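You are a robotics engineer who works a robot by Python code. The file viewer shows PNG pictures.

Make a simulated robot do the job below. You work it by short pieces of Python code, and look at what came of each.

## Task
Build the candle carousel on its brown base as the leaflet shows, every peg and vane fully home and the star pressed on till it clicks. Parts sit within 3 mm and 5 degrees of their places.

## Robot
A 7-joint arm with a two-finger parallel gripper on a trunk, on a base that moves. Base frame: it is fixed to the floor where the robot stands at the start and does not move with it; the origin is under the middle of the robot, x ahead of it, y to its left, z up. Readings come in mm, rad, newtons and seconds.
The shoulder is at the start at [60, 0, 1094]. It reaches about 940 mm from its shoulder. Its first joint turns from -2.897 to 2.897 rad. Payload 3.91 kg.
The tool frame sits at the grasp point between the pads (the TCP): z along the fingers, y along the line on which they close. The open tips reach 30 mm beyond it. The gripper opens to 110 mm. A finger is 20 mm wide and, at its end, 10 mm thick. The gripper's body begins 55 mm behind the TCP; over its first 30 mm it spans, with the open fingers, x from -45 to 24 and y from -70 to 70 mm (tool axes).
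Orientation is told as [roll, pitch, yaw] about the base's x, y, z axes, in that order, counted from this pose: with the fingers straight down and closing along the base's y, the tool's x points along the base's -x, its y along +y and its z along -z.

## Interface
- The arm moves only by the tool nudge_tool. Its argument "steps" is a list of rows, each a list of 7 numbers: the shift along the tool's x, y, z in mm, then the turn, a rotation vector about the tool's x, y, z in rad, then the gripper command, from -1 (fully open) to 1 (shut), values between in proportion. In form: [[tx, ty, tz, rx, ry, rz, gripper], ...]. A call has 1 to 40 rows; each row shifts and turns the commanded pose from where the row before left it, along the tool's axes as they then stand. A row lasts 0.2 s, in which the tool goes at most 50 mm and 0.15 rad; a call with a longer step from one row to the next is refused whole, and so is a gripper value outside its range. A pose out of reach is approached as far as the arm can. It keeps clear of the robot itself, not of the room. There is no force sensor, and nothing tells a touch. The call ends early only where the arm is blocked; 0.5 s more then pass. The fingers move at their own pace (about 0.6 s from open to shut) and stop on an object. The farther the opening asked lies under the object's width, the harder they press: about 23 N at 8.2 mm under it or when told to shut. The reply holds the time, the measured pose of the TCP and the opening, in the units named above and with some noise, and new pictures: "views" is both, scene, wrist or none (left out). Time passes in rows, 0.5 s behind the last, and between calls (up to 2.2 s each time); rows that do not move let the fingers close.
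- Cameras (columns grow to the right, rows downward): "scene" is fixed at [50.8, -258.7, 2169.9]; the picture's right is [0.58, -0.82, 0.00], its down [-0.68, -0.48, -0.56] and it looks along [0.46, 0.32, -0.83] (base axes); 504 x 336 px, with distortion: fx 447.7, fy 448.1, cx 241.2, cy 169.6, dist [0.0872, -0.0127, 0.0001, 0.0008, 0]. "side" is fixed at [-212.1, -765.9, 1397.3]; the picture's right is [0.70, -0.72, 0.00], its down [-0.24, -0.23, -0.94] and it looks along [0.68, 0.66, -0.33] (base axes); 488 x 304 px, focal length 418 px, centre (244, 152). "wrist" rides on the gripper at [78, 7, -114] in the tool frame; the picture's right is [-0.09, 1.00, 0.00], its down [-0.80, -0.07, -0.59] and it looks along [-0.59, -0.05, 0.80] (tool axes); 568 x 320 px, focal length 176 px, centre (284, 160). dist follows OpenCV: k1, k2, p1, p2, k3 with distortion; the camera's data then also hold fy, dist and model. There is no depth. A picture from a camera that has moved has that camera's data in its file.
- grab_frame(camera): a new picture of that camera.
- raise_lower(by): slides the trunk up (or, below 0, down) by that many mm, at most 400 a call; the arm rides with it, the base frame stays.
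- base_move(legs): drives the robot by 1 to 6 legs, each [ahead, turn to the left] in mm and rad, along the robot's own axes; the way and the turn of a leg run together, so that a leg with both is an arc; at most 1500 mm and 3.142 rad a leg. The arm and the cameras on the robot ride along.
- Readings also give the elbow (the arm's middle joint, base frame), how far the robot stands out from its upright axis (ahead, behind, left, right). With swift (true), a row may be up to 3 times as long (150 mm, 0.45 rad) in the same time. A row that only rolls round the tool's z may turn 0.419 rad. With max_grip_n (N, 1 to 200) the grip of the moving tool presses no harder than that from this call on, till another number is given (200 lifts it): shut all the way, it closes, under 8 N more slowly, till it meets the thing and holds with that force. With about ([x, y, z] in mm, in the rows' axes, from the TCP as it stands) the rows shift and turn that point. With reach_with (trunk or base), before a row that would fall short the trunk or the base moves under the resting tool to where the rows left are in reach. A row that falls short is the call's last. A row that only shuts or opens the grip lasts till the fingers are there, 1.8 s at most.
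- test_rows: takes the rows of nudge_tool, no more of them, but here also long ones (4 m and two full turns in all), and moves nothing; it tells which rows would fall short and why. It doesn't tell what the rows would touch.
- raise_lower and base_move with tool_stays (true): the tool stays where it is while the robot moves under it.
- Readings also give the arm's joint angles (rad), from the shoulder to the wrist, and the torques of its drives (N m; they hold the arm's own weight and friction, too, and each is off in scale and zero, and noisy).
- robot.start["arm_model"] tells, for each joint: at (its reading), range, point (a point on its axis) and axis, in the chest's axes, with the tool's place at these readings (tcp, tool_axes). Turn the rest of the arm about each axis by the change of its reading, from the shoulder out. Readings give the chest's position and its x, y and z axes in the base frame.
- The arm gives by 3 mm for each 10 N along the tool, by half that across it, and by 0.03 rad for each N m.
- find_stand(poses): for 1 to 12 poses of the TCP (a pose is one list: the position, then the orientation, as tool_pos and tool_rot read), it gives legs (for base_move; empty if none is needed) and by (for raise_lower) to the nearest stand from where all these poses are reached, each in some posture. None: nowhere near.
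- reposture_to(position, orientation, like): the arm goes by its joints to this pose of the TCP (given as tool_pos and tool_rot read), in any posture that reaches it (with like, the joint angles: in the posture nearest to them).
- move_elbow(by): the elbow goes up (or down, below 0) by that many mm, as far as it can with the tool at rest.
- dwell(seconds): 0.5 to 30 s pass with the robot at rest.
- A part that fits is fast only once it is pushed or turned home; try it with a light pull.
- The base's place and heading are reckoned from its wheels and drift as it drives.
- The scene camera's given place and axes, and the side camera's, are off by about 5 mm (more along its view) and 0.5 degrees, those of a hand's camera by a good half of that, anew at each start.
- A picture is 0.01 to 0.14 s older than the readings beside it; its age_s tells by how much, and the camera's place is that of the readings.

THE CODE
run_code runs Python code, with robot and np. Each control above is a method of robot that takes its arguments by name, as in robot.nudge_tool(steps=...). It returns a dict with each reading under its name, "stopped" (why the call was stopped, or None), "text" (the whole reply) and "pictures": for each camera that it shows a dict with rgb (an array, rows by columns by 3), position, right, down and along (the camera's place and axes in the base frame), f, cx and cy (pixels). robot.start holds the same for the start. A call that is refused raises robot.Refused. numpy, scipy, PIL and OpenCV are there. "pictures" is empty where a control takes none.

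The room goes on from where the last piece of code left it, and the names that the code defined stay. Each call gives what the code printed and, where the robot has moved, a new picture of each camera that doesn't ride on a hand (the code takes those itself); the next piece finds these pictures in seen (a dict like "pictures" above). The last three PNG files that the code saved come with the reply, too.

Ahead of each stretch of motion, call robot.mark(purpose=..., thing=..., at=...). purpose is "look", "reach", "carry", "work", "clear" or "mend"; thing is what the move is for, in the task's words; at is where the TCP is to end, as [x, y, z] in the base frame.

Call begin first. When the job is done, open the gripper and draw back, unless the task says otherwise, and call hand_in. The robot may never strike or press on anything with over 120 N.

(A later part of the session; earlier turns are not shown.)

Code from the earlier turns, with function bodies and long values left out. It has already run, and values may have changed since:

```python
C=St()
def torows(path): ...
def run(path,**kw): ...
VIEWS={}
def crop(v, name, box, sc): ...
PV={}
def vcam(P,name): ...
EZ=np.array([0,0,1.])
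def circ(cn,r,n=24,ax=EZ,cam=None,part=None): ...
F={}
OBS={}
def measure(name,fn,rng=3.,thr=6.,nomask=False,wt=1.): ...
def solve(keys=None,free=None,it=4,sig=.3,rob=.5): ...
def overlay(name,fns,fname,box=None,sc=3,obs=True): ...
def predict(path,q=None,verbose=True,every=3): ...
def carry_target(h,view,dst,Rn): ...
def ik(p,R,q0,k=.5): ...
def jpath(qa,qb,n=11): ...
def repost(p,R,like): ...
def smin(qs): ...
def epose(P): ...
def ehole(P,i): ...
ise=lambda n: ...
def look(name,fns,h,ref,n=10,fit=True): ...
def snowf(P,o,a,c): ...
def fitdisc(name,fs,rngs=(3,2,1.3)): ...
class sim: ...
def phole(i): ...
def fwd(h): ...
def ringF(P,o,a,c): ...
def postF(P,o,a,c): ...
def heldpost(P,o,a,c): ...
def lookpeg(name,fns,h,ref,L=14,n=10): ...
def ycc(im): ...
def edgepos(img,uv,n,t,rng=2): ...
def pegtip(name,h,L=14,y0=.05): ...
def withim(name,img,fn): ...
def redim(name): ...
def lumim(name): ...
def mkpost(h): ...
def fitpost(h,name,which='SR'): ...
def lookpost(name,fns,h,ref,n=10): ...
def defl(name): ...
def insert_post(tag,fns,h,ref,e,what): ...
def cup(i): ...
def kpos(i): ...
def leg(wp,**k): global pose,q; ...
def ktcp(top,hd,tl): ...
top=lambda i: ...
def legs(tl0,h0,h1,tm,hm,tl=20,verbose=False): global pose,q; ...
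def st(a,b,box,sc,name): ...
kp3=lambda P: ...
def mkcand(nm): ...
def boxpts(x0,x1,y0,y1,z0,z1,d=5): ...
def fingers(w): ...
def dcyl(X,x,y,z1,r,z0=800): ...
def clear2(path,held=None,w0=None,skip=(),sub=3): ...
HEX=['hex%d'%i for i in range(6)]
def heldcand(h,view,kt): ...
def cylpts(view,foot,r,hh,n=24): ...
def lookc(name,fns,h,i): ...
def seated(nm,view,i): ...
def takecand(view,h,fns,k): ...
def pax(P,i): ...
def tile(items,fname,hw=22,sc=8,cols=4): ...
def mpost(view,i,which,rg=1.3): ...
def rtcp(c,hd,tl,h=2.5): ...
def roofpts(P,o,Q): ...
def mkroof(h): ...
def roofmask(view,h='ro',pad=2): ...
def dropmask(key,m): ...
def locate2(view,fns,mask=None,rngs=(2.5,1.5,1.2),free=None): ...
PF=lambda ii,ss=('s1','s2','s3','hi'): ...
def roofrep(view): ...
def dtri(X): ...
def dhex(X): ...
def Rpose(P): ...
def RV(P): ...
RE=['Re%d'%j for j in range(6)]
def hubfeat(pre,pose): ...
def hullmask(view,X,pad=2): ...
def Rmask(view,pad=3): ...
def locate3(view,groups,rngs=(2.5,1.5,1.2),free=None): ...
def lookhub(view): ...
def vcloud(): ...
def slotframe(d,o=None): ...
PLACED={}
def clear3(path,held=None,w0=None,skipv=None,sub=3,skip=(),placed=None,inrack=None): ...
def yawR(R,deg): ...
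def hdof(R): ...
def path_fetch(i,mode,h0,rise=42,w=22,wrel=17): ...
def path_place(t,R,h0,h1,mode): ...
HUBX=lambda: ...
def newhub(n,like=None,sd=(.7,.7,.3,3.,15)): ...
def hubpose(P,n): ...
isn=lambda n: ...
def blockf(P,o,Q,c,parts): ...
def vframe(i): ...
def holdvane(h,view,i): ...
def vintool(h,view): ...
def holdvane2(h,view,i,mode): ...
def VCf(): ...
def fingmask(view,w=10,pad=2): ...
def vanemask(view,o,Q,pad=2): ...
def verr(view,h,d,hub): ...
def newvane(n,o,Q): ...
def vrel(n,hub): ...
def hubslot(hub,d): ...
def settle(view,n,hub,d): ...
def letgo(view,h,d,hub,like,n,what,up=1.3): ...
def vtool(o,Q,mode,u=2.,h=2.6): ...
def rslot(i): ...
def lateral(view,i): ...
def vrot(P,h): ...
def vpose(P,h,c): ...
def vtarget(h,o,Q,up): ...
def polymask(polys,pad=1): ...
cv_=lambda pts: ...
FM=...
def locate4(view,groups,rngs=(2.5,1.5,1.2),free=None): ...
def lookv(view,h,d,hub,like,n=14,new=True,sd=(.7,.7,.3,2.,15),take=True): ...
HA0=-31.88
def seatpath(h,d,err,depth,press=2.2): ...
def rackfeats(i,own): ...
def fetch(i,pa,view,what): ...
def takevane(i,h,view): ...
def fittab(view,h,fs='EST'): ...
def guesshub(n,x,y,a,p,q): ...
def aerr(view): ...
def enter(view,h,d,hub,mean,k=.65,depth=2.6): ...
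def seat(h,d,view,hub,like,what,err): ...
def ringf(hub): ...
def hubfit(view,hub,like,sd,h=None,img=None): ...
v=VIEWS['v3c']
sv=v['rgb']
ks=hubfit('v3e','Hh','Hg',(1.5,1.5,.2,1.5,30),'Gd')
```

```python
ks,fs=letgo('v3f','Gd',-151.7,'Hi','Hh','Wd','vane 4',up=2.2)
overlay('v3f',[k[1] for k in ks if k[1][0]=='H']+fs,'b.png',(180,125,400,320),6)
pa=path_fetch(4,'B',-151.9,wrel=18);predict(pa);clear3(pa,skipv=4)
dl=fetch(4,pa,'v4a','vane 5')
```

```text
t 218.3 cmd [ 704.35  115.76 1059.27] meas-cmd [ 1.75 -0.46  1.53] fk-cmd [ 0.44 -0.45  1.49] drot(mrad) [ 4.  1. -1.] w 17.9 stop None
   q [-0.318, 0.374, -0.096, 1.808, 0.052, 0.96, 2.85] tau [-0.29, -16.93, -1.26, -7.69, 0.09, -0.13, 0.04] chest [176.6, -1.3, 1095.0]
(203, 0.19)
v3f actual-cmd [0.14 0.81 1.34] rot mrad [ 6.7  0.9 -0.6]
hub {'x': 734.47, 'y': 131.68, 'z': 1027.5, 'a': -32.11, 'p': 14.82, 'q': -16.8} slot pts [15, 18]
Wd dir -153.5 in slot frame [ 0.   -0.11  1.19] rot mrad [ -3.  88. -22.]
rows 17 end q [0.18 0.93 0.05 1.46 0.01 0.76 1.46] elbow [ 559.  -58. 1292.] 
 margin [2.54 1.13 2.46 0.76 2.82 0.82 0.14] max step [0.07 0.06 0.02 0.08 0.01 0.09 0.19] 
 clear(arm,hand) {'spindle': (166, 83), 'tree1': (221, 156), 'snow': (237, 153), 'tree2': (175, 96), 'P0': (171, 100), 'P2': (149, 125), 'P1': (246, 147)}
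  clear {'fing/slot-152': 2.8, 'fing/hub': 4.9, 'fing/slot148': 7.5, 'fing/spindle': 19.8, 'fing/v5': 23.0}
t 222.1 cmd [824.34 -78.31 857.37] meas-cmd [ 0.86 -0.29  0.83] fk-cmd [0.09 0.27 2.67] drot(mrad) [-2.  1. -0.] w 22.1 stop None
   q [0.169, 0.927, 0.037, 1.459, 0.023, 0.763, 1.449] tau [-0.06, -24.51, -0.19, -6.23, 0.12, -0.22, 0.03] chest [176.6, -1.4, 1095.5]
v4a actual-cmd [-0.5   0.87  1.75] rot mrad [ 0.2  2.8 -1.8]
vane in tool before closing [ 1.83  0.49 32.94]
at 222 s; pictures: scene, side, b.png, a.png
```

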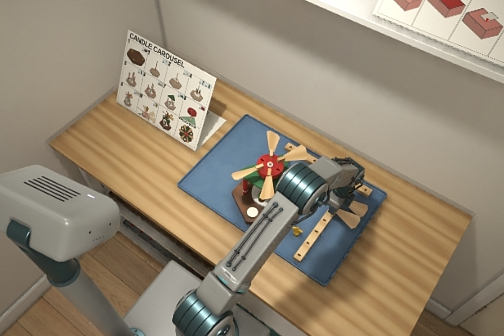

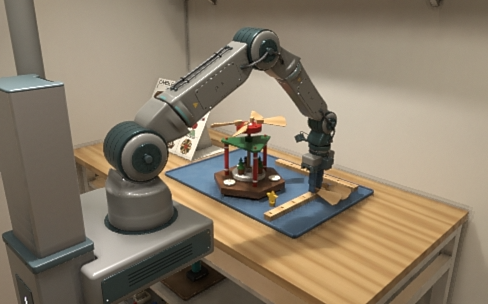

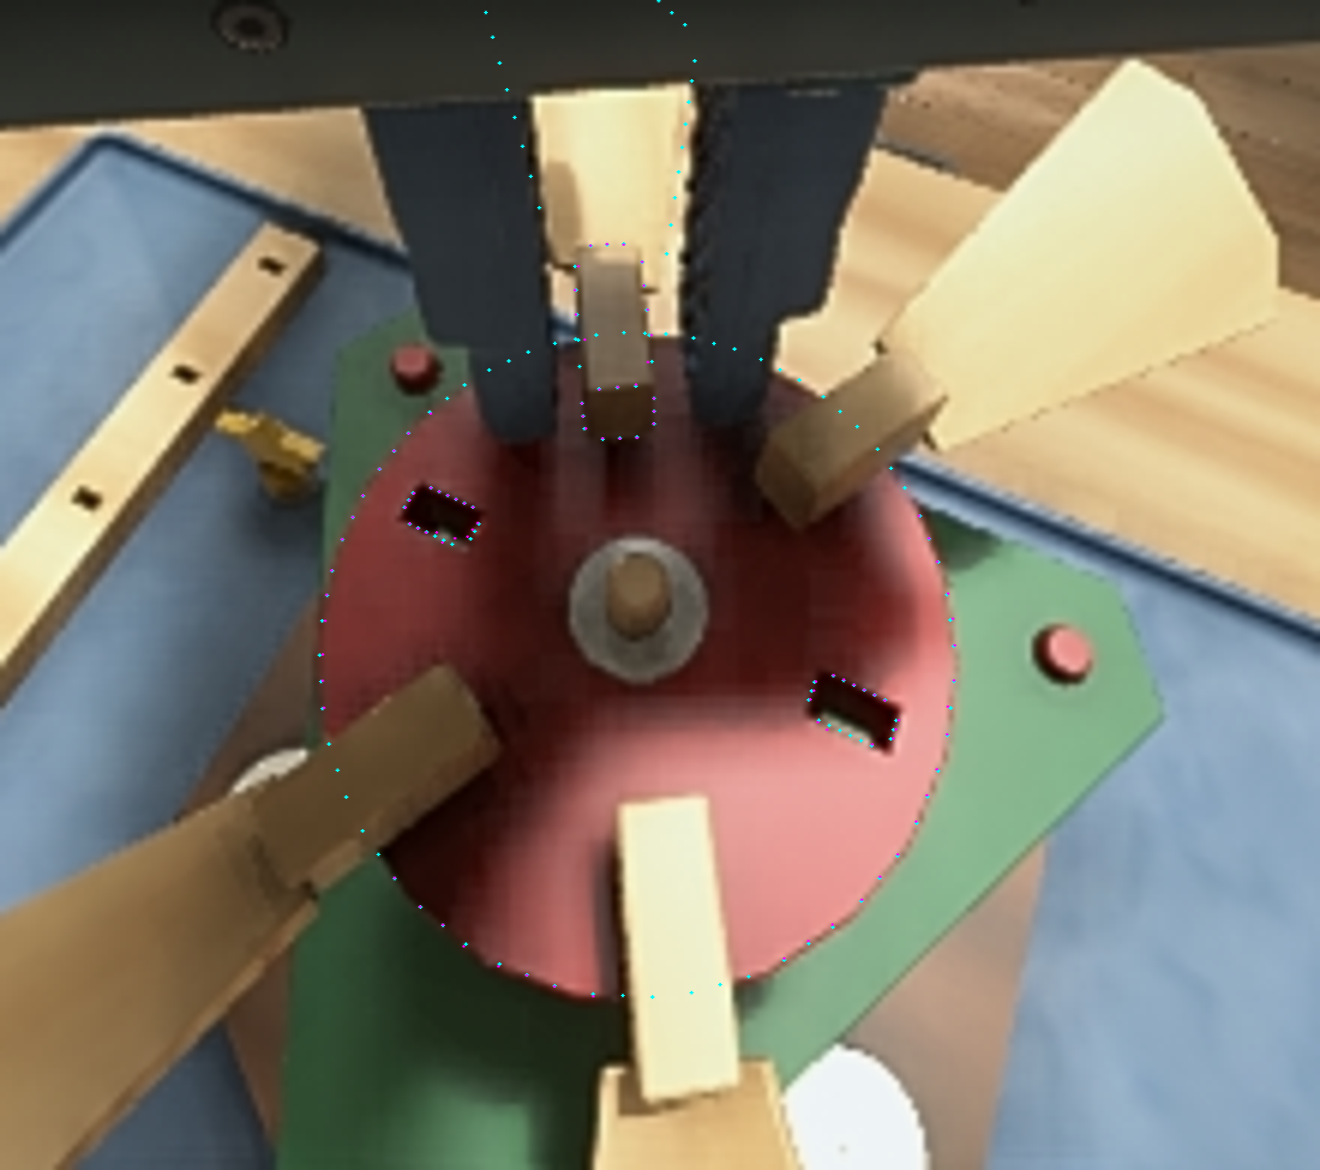

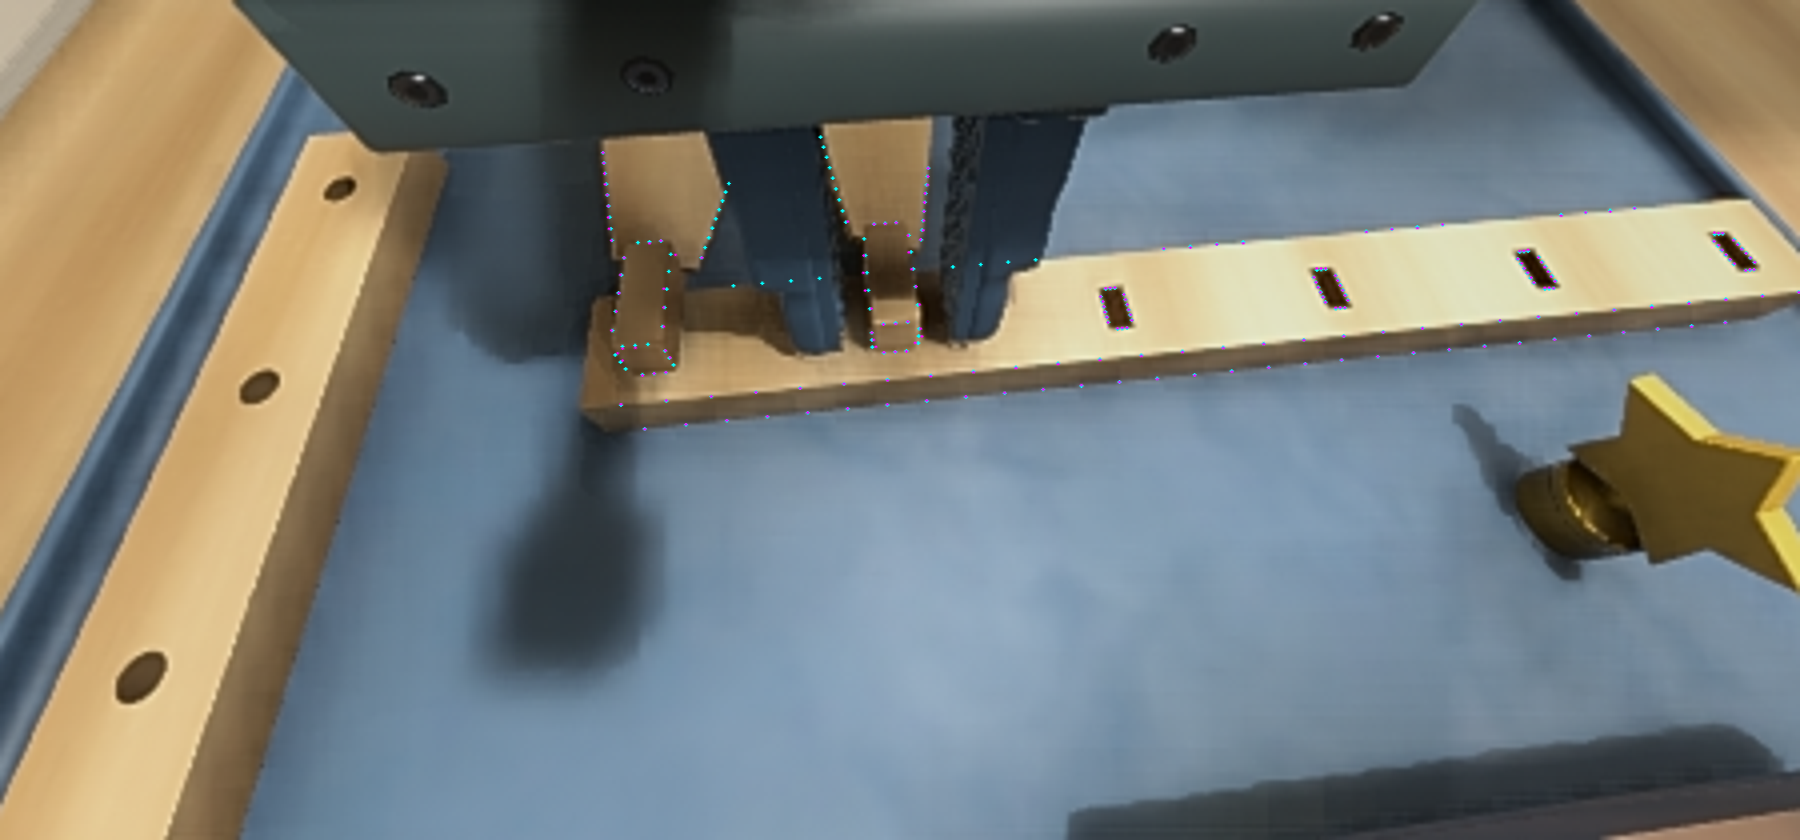

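```python
HV=takevane(4,'Ge','v4b')
guesshub('HY',734.4,131.9,-32.0,0,-5)
t1,R1=vtarget('Ge',*hubslot('HY',-91.7),14.3+4);t1=t1-np.array([.7,.7,1.4])
pb=path_place(t1,R1,-91.9,-92,'B');predict(pb);clear3(pb,HV,10)
if 7<C.last['gripper_width']<11:
    robot.mark(purpose='carry',thing='vane 5',at=[float(x) for x in t1-EZ*18.3])
    run(pb)
    ks=lookv('v4c','Ge',-91.7,'Hj','HY',sd=(1.5,1.5,.2,2.,15));fittab('v4c','Ge')
    e,w,SQ=verr('v4c','Ge',-91.7,'Hj')
    k2_=hubfit('v4c','Hk','HY',(1.5,1.5,.2,2.,15),'Ge');verr('v4c','Ge',-91.7,'Hk')
    overlay('v4c',[k[1] for k in k2_]+['!GeE','!GeS','!GeT']+RE+HEX,'a.png',(170,150,420,320),6)
    crop(VIEWS['v4c'],'b.png',(268,182,300,214),24)
```

```text
t 222.7 cmd [824.34 -78.31 857.37] meas-cmd [ 0.96 -0.29  0.73] fk-cmd [-0.47  0.35  1.49] drot(mrad) [-2.  3. -0.] w 9.1 stop None
   q [0.169, 0.929, 0.037, 1.459, 0.023, 0.763, 1.449] tau [-0.24, -24.41, -0.43, -6.47, 0.19, -0.18, 0.02] chest [176.5, -1.4, 1095.5]
v4b actual-cmd [-0.37  0.8   1.55] rot mrad [-0.2  3.3 -2. ]
in tool [ 1.92  0.37 32.74] rot [-3.2  0.3 -2.1]
rows 15 end q [-0.13  0.41  0.08  1.7  -0.03  1.03  1.83] elbow [ 420.   28. 1428.] 
 margin [2.68 1.14 2.49 0.86 2.83 0.8  1.18] max step [0.06 0.07 0.02 0.09 0.01 0.09 0.08] 
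 clear(arm,hand) {'spindle': (167, 92), 'tree1': (223, 157), 'snow': (239, 155), 'tree2': (178, 98), 'P0': (173, 100), 'P2': (151, 125), 'P1': (259, 170)}
  clear {'held/hub': 1.1, 'fing/slot-152': 8.2, 'fing/slot-32': 10.1, 'held/slot-152': 15.1, 'held/slot-32': 16.7, 'held/spindle': 18.8, 'fing/spindle': 19.2, 'fing/hub': 19.9, 'held/v5': 23.2}
t 226.2 cmd [ 732.44   98.31 1077.38] meas-cmd [ 1.36 -0.11  0.22] fk-cmd [ 1.31 -1.48  2.39] drot(mrad) [ 4.  2. -3.] w 9.1 stop None
   q [-0.105, 0.41, 0.112, 1.693, -0.04, 1.04, 1.836] tau [-0.7, -17.77, -0.21, -7.83, 0.14, -0.14, 0.1] chest [176.6, -1.4, 1095.3]
(125, 0.203)
v4c actual-cmd [1.05 0.29 1.93] rot mrad [ 4.3  2.1 -3.4]
hub {'x': 734.66, 'y': 132.65, 'z': 1027.91, 'a': -31.8, 'p': 0.39, 'q': -13.3} slot pts [18, 4]
(19, 0.569) {'x': 2.0, 'y': 0.21, 'z': 32.82, 'p': 3.23}
tab tip in slot frame (out,left,up) [0.83 0.02 4.73] block above hub 19.03 rot mrad [-1.6 -1.2 -6.9]
(86, 0.233) hub {'x': 734.67, 'y': 132.66, 'z': 1027.93, 'a': -31.72, 'p': 3.18, 'q': -17.3} [18, 3, 41, 24]
tab tip in slot frame (out,left,up) [ 0.82 -0.05  4.82] block above hub 19.12 rot mrad [ 1.4 -5.1 -8.3]
at 226 s; pictures: scene, side, a.png, b.png
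```

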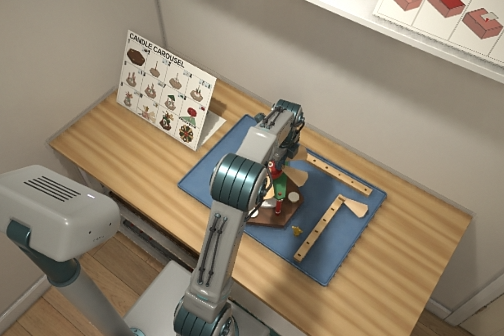

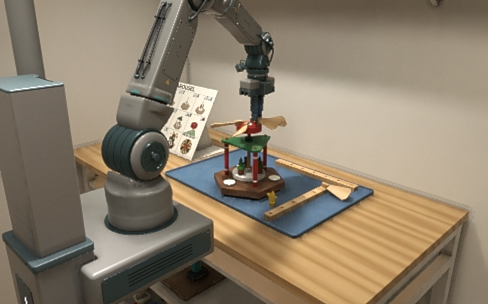

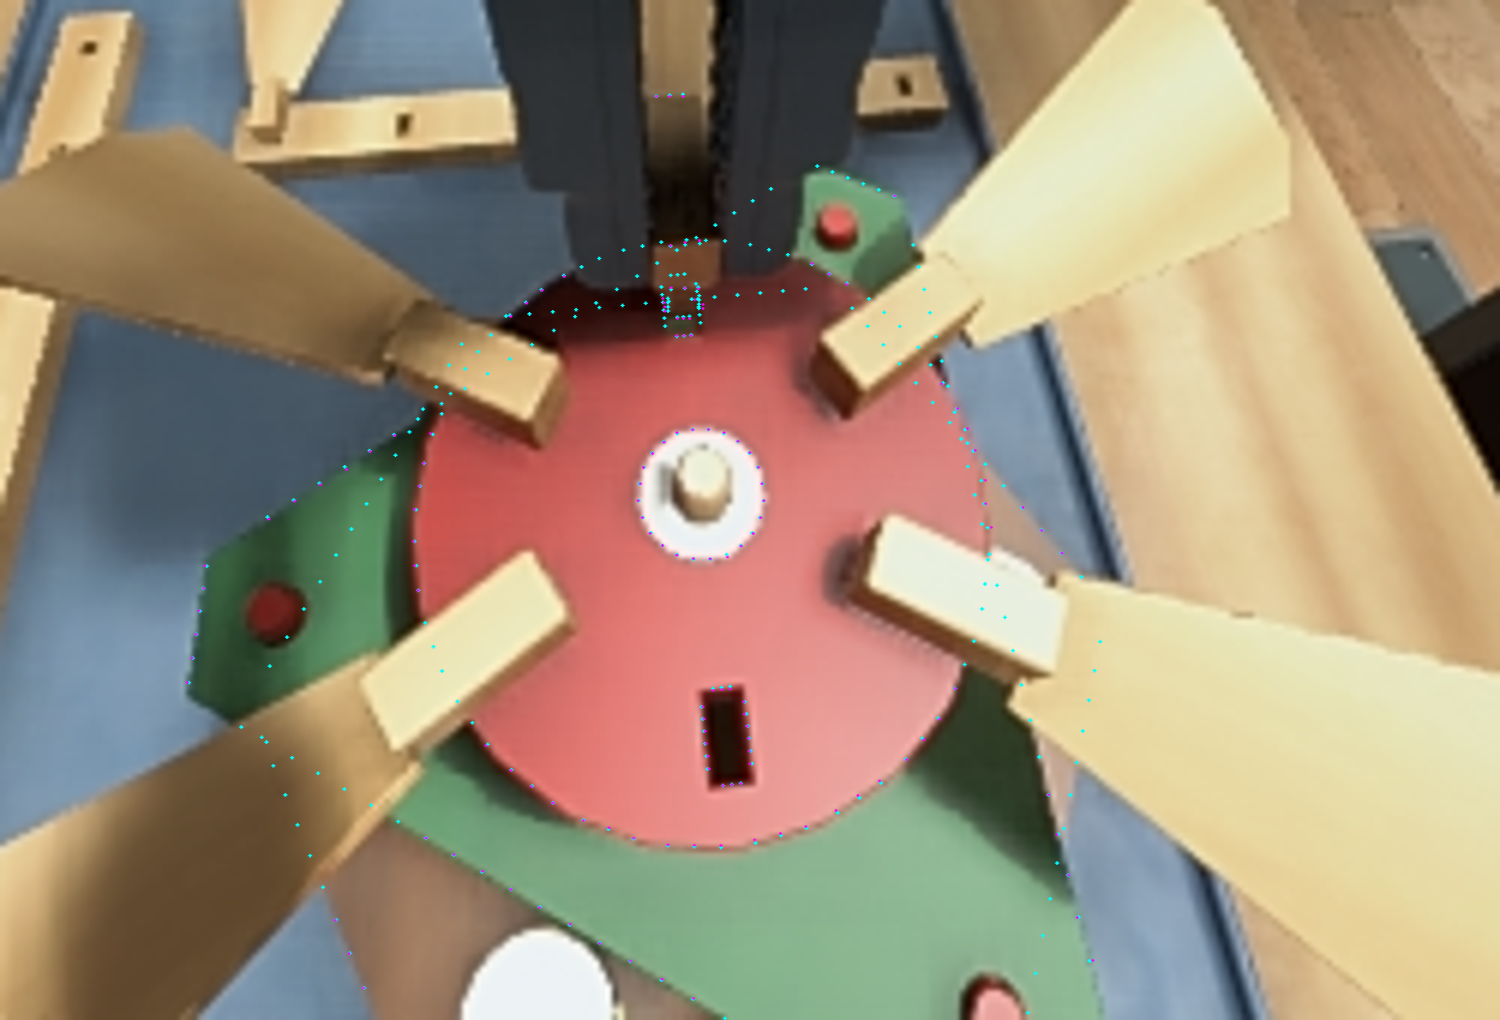

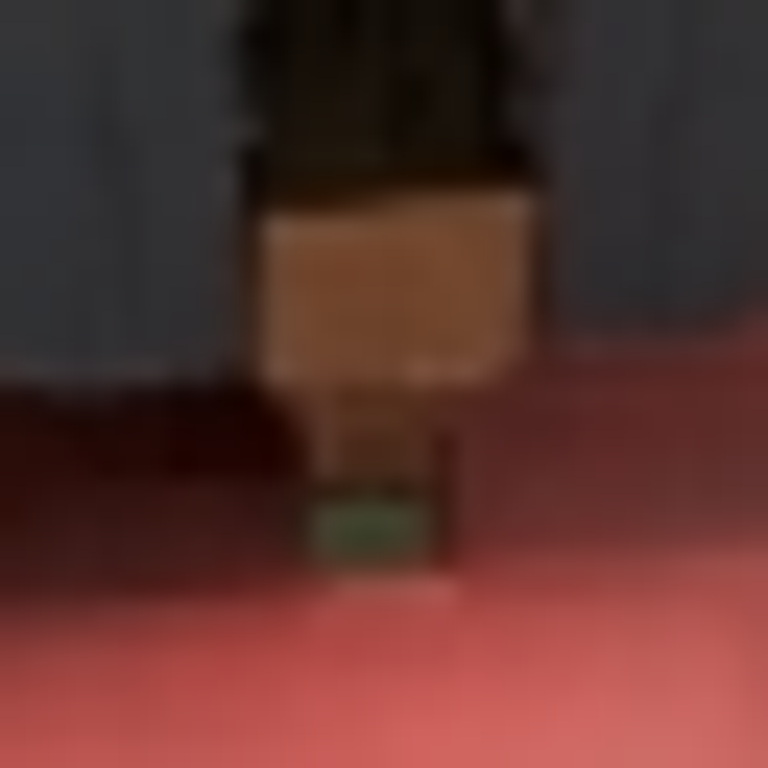

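```python
enter('v4c','Ge',-91.7,'Hk',np.array([.95,.55,1.6]))
ks=lookv('v4d','Ge',-91.7,'Hl','Hk',sd=(1,1,.2,1.,15))
ks=hubfit('v4d','Hl','Hk',(1,1,.2,1.,15),'Ge')
e,w,SQ=verr('v4d','Ge',-91.7,'Hl')
crop(VIEWS['v4d'],'b.png',(268,182,300,214),24)
```

```text
tab tip in slot frame (out,left,up) [ 0.82 -0.05  4.82] block above hub 19.12 rot mrad [ 1.4 -5.1 -8.3]
expected offset [ 0.65 -0.12  4.71]
t 227.2 cmd [ 732.56   99.08 1070.08] meas-cmd [ 0.34 -1.18  1.52] fk-cmd [ 0.62 -0.82  1.95] drot(mrad) [ 6.  1. -1.] w 9.1 stop None
   q [-0.108, 0.419, 0.112, 1.703, -0.042, 1.023, 1.84] tau [-0.09, -17.51, -0.47, -8.17, 0.12, -0.26, 0.03] chest [176.5, -1.3, 1095.3]
(119, 0.188)
v4d actual-cmd [0.48 1.23 1.93] rot mrad [ 3.4  1.5 -3.5]
hub {'x': 734.6, 'y': 132.6, 'z': 1028.04, 'a': -31.69, 'p': 11.32, 'q': -20.22} slot pts [18]
(83, 0.262) hub {'x': 734.57, 'y': 132.69, 'z': 1027.94, 'a': -31.68, 'p': 9.7, 'q': -17.71} [18, 41, 24]
tab tip in slot frame (out,left,up) [-0.69 -0.4  -2.52] block above hub 11.79 rot mrad [ 8.5 -6.1 -9.1]
at 227 s; pictures: scene, side, b.png
```

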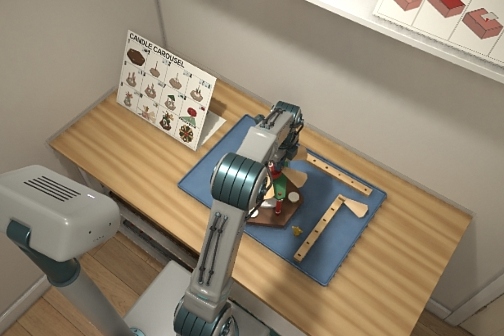

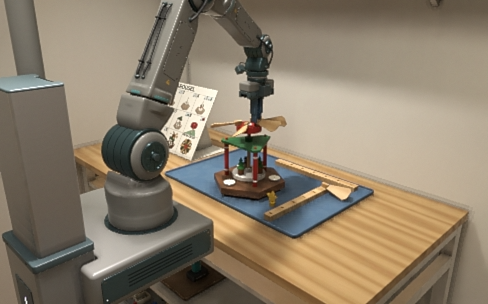

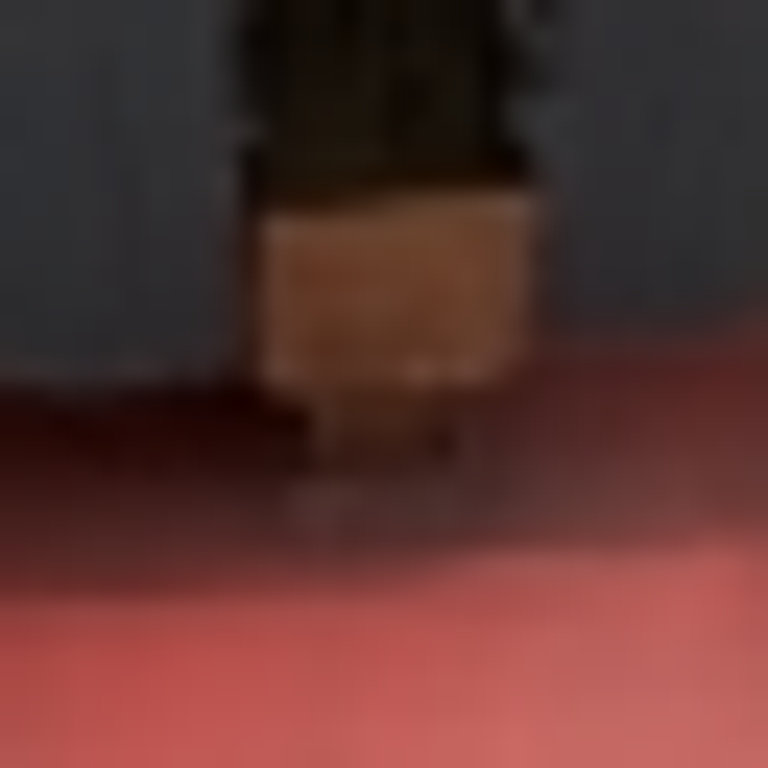

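```python
ks,_=seat('Ge',HA0-60,'v4e','Hm','Hl','vane 5',(.7,.6,1.8))
ks=hubfit('v4e','Hm','Hl',(1.5,1.5,.2,1.5,30),'Ge');e,w,SQ=verr('v4e','Ge',-91.7,'Hm')
overlay('v4e',[k[1] for k in ks if k[1][0]=='H'],'a.png',(200,150,380,300),7)
```

```text
lateral [-0.04 -0.21 -0.  ] down -13.40825690129327 turn [-8.  0.  2.]
t 228.3 cmd [ 732.52   98.88 1056.68] meas-cmd [ 1.08 -0.38  3.62] fk-cmd [ 0.49 -0.82  4.14] drot(mrad) [ 1.  1. -4.] w 9.1 stop None
   q [-0.117, 0.433, 0.105, 1.716, -0.052, 0.998, 1.848] tau [-0.1, -15.18, -0.14, -6.07, 0.2, -0.23, 0.02] chest [176.2, -1.4, 1095.4]
(113, 0.175)
v4e actual-cmd [0.45 1.01 4.29] rot mrad [ 0.2  2.1 -4.8]
hub {'x': 734.67, 'y': 132.0, 'z': 1027.96, 'a': -31.93, 'p': 2.84, 'q': -43.28} slot pts [18]
tab tip in slot frame (out,left,up) [  0.11  -0.45 -12.83] block above hub 1.49 rot mrad [  2.2 -43.   -4.1]
(82, 0.249) hub {'x': 734.59, 'y': 132.06, 'z': 1027.99, 'a': -32.16, 'p': -6.71, 'q': -55.6} [18, 40, 24]
tab tip in slot frame (out,left,up) [  0.33  -0.36 -12.47] block above hub 1.85 rot mrad [ -6.8 -55.6   0. ]
at 228 s; pictures: scene, side, a.png
```

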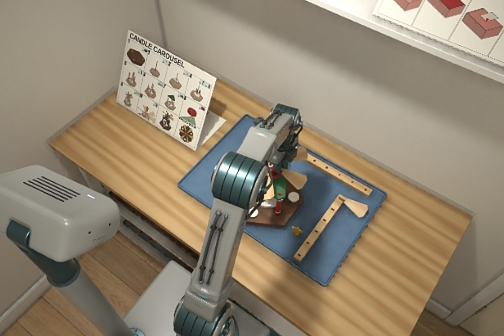

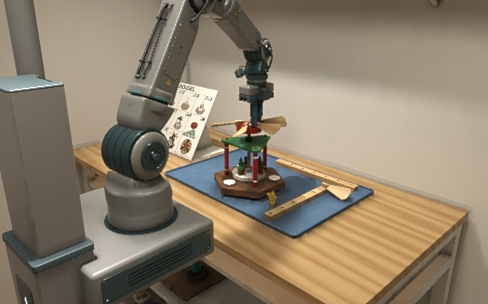

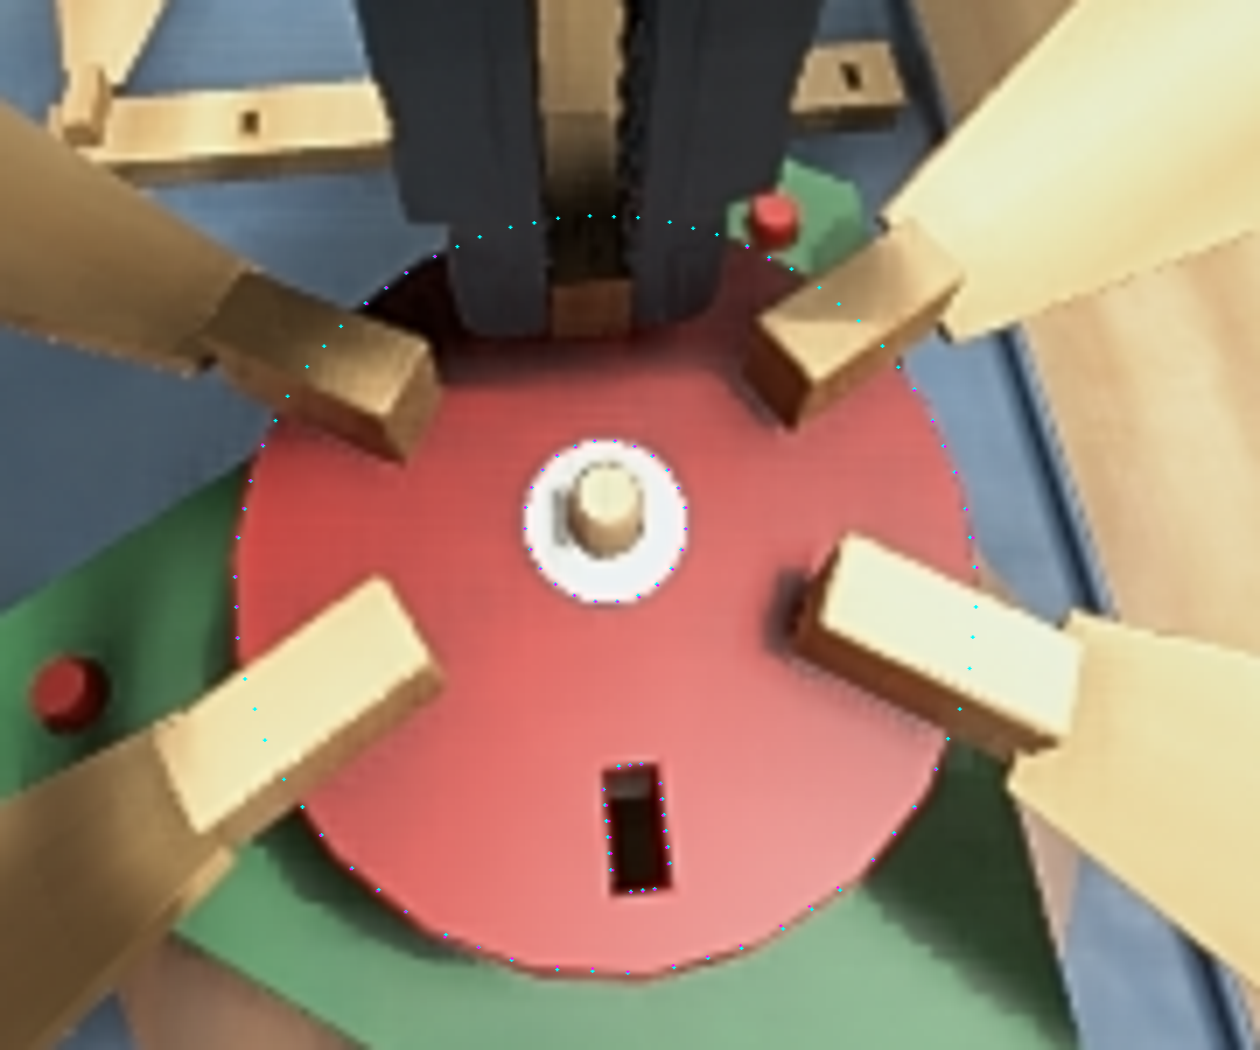

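```python
ks,fs=letgo('v4f','Ge',-91.7,'Hn','Hm','We','vane 5',up=2.2)
for n_,d_ in(('Wa',28.3),('Wb',148.3),('Wc',-31.7),('Wd',-151.7)): settle('v4f',n_,'Hn',d_)
overlay('v4f',[k[1] for k in ks if k[1][0]=='H']+fs+[a+b for a in('Wa','Wb','Wc','Wd') for b in('_t','_b','_i')],'b.png',(150,125,420,320),6)
pa=path_fetch(5,'B',-91.9,wrel=18);predict(pa);clear3(pa,skipv=5)
dl=fetch(5,pa,'v5a','vane 6')
```

```text
t 229.2 cmd [ 732.52   98.88 1058.88] meas-cmd [ 0.48 -1.48  1.82] fk-cmd [ 0.63 -0.74  1.53] drot(mrad) [ 3.  1. -4.] w 17.9 stop None
   q [-0.117, 0.433, 0.105, 1.717, -0.052, 0.997, 1.848] tau [-0.65, -18.48, -0.32, -7.69, 0.14, -0.08, 0.07] chest [176.5, -1.3, 1095.3]
(107, 0.17)
v4f actual-cmd [0.62 1.08 1.56] rot mrad [ 2.3  3.2 -4.2]
hub {'x': 734.82, 'y': 132.48, 'z': 1028.1, 'a': -31.89, 'p': 12.81, 'q': -30.5} slot pts [18]
We dir -92.3 in slot frame [-0.02 -0.43  1.83] rot mrad [ 2. 65. -7.]
Wa dir 28.3 in slot frame [ 0.49 -0.94 -0.69] rot mrad [-56.  41.   3.]
Wb dir 147.7 in slot frame [ 0.49  0.21 -0.04] rot mrad [28. 65. -8.]
Wc dir -32.4 in slot frame [ 0.02 -0.88  0.63] rot mrad [-32.  63. -10.]
Wd dir -152.4 in slot frame [0.91 0.25 0.25] rot mrad [44. 41. -9.]
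rows 15 end q [ 0.18  1.05  0.07  1.2  -0.01  0.9   1.47] elbow [ 580.  -59. 1251.] 
 margin [2.67 1.01 2.46 0.85 2.81 0.71 1.16] max step [0.06 0.09 0.01 0.14 0.01 0.09 0.07] 
 clear(arm,hand) {'spindle': (172, 82), 'tree1': (235, 198), 'snow': (252, 181), 'tree2': (193, 135), 'P0': (180, 117), 'P2': (161, 147), 'P1': (252, 162)}
  clear {'fing/slot-92': 3.2, 'fing/hub': 4.5, 'fing/slot-152': 5.5, 'fing/slot-32': 6.2, 'fing/spindle': 18.8}
t 232.7 cmd [876.32 -80.4  857.35] meas-cmd [ 0.48 -0.1   0.75] fk-cmd [0.13 0.45 1.09] drot(mrad) [-3.  2. -2.] w 21.9 stop None
   q [0.166, 1.047, 0.047, 1.194, 0.012, 0.906, 1.466] tau [-0.36, -25.87, -0.08, -7.52, 0.14, -0.04, 0.04] chest [176.6, 0.3, 1093.2]
v5a actual-cmd [-0.46  0.14  0.94] rot mrad [-0.5  0.9 -2.8]
vane in tool before closing [ 2.62  0.35 32.17]
at 233 s; pictures: scene, side, b.png, a.png
```

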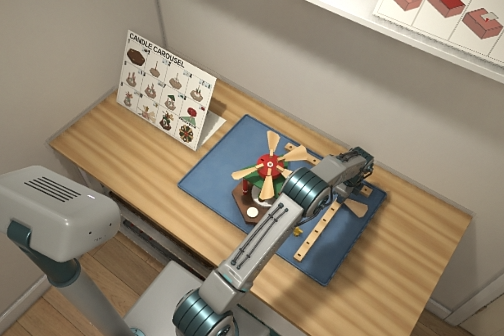

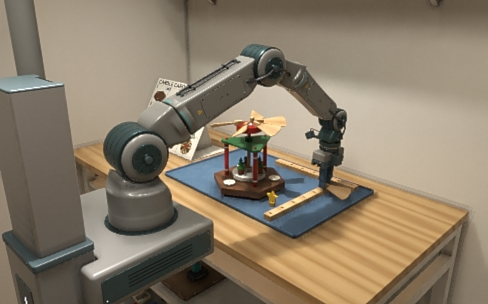

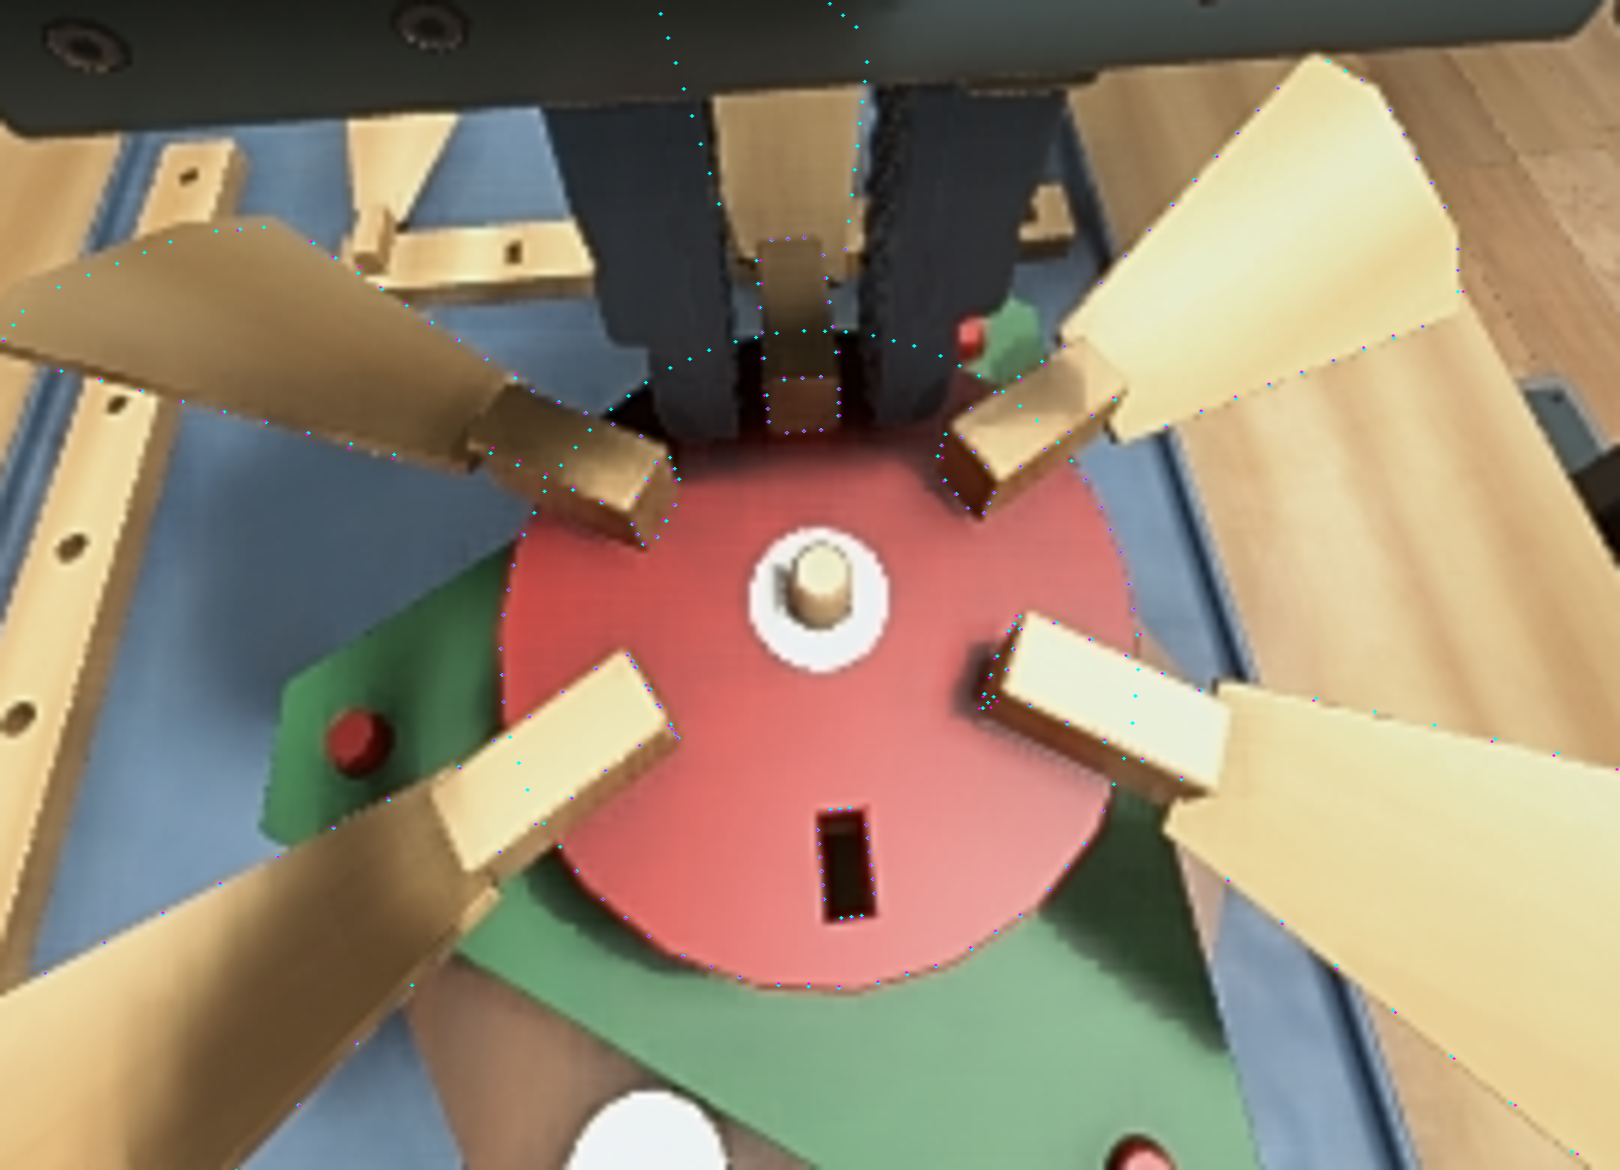

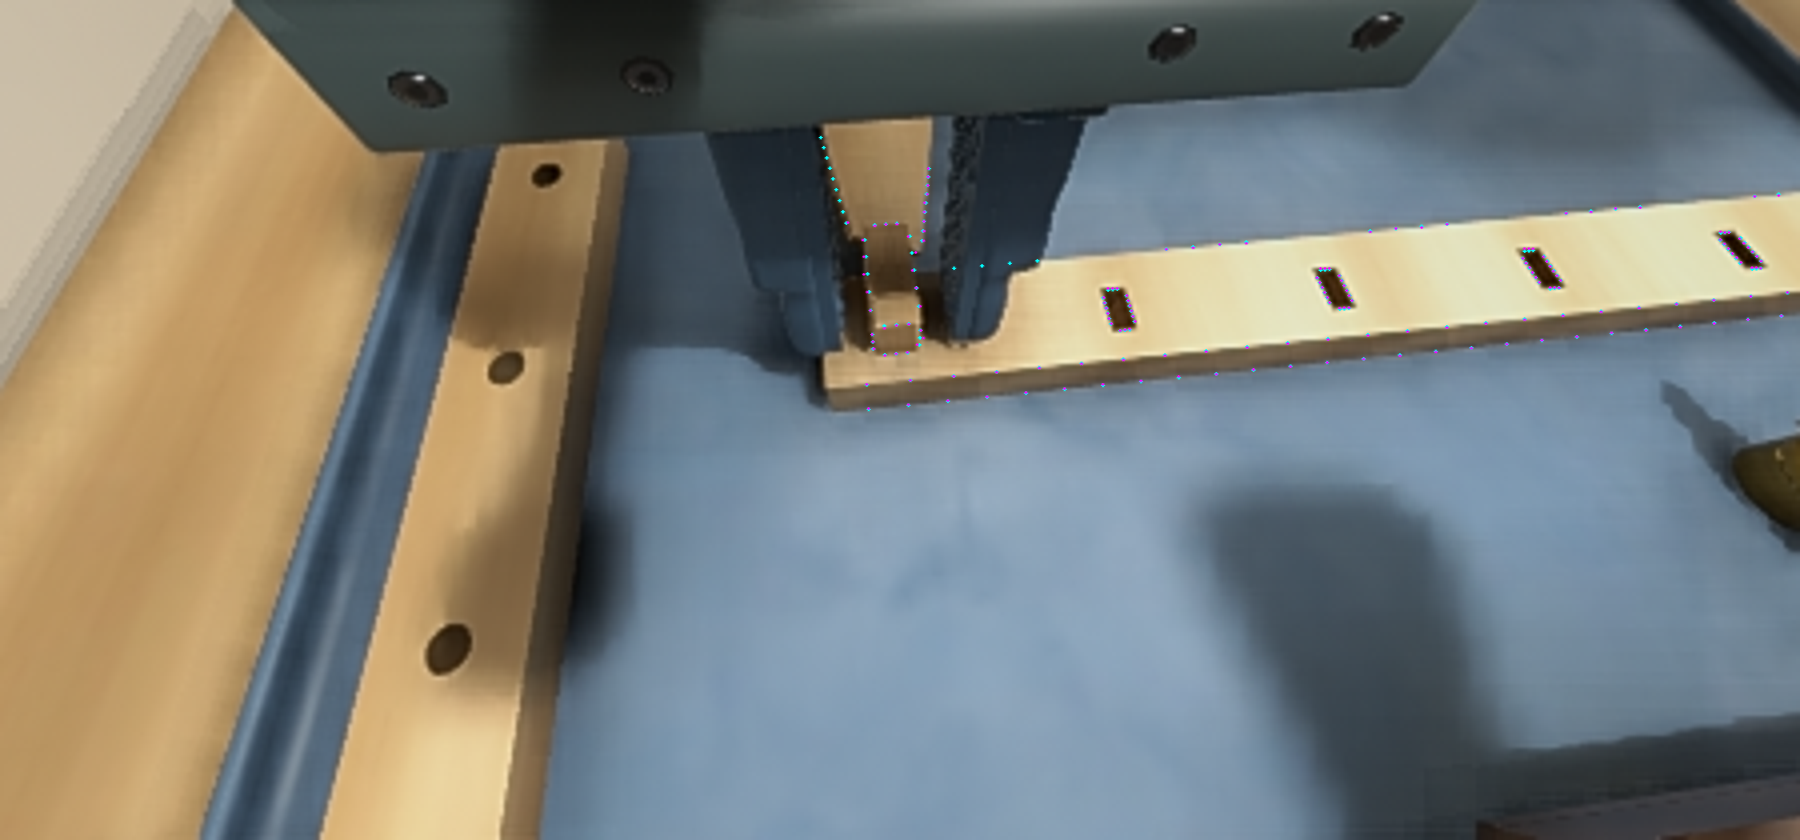

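```python
HV=takevane(5,'Gf','v5b')
guesshub('HZ',734.5,131.6,-31.9,0,-25)
t1,R1=vtarget('Gf',*hubslot('HZ',88.3),14.3+4);t1=t1-np.array([.5,.4,1.2])
pb=path_place(t1,R1,-91.9,88.1,'B');qs=predict(pb);clear3(pb,HV,10)
print(robot.test_rows(steps=torows(pb))['text'])
```

```text
t 233.2 cmd [876.32 -80.4  857.35] meas-cmd [ 0.48 -0.1   0.65] fk-cmd [-0.89  0.27 -0.21] drot(mrad) [-3.  1. -2.] w 8.9 stop None
   q [0.166, 1.049, 0.047, 1.194, 0.01, 0.908, 1.466] tau [-0.24, -26.38, -0.23, -7.19, 0.23, -0.14, 0.05] chest [176.5, 0.3, 1093.2]
v5b actual-cmd [-0.4   0.23  0.79] rot mrad [-1.8  1.8 -2.6]
in tool [ 2.58  0.32 32.01] rot [-1.6  1.9 -2.7]
rows 31 end q [ 0.26  0.56  0.8   1.63 -0.41  1.11 -0.9 ] elbow [ 462.  -31. 1401.] 
 margin [2.58 1.02 1.76 0.93 2.45 0.66 1.54] max step [0.01 0.03 0.04 0.05 0.03 0.05 0.12] 
 clear(arm,hand) {'spindle': (172, 91), 'tree1': (237, 199), 'snow': (255, 183), 'tree2': (196, 137), 'P0': (182, 117), 'P2': (164, 159), 'P1': (248, 157)}
  clear {'held/hub': 2.1, 'fing/slot148': 7.5, 'fing/slot28': 9.4, 'held/slot148': 14.1, 'held/slot-32': 15.6, 'held/spindle': 16.5, 'held/slot28': 16.5, 'fing/spindle': 17.5, 'fing/hub': 20.1, 'held/slot-92': 22.6}
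every row is in reach
at 233 s; pictures: scene, side
```

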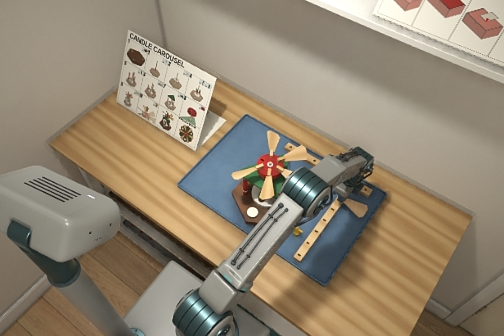

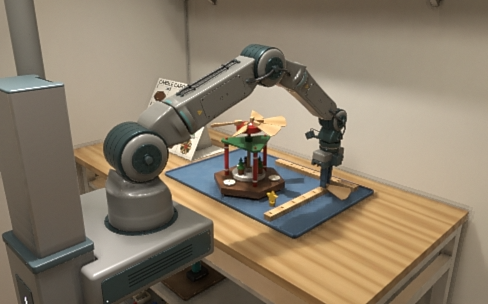

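```python
robot.mark(purpose='carry',thing='vane 6',at=[float(x) for x in t1-EZ*18.3])
run(pb)
ks=lookv('v5c','Gf',88.3,'Ho','HZ',sd=(1.5,1.5,.2,2.,8));fittab('v5c','Gf')
e,w,SQ=verr('v5c','Gf',88.3,'Ho')
k2_=hubfit('v5c','Hp','HZ',(1.5,1.5,.2,2.,8),'Gf');verr('v5c','Gf',88.3,'Hp')
overlay('v5c',[k[1] for k in k2_]+['!GfE','!GfS','!GfT']+RE+HEX,'a.png',(170,150,420,320),6)
overlay('v5c',[k[1] for k in k2_],'b.png',(268,182,300,214),24)
```

```text
t 239.9 cmd [ 735.22  163.18 1077.83] meas-cmd [ 1.68 -1.38  2.87] fk-cmd [ 1.   -0.74  1.51] drot(mrad) [ 2.  3. -5.] w 8.9 stop None
   q [0.26, 0.571, 0.805, 1.625, -0.417, 1.122, -0.89] tau [-0.59, -17.46, 3.07, -7.33, -0.01, -0.23, 0.09] chest [176.8, -0.8, 1094.5]
(76, 0.205)
v5c actual-cmd [0.6  0.01 2.55] rot mrad [ 3.6  1.  -2.6]
hub {'x': 734.46, 'y': 131.57, 'z': 1027.8, 'a': -32.55, 'p': 3.69, 'q': -22.95} slot pts [3]
(19, 0.308) {'x': 2.59, 'y': 0.22, 'z': 32.14, 'p': 2.3}
tab tip in slot frame (out,left,up) [-0.16  0.37  5.39] block above hub 19.69 rot mrad [-2.5 -5.3  8.7]
(62, 0.306) hub {'x': 734.38, 'y': 131.99, 'z': 1027.73, 'a': -30.74, 'p': 4.29, 'q': -6.09} [4, 34, 24]
tab tip in slot frame (out,left,up) [-0.67 -0.66  5.97] block above hub 20.28 rot mrad [ -2.8 -22.1 -22.7]
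at 240 s; pictures: scene, side, a.png, b.png
```

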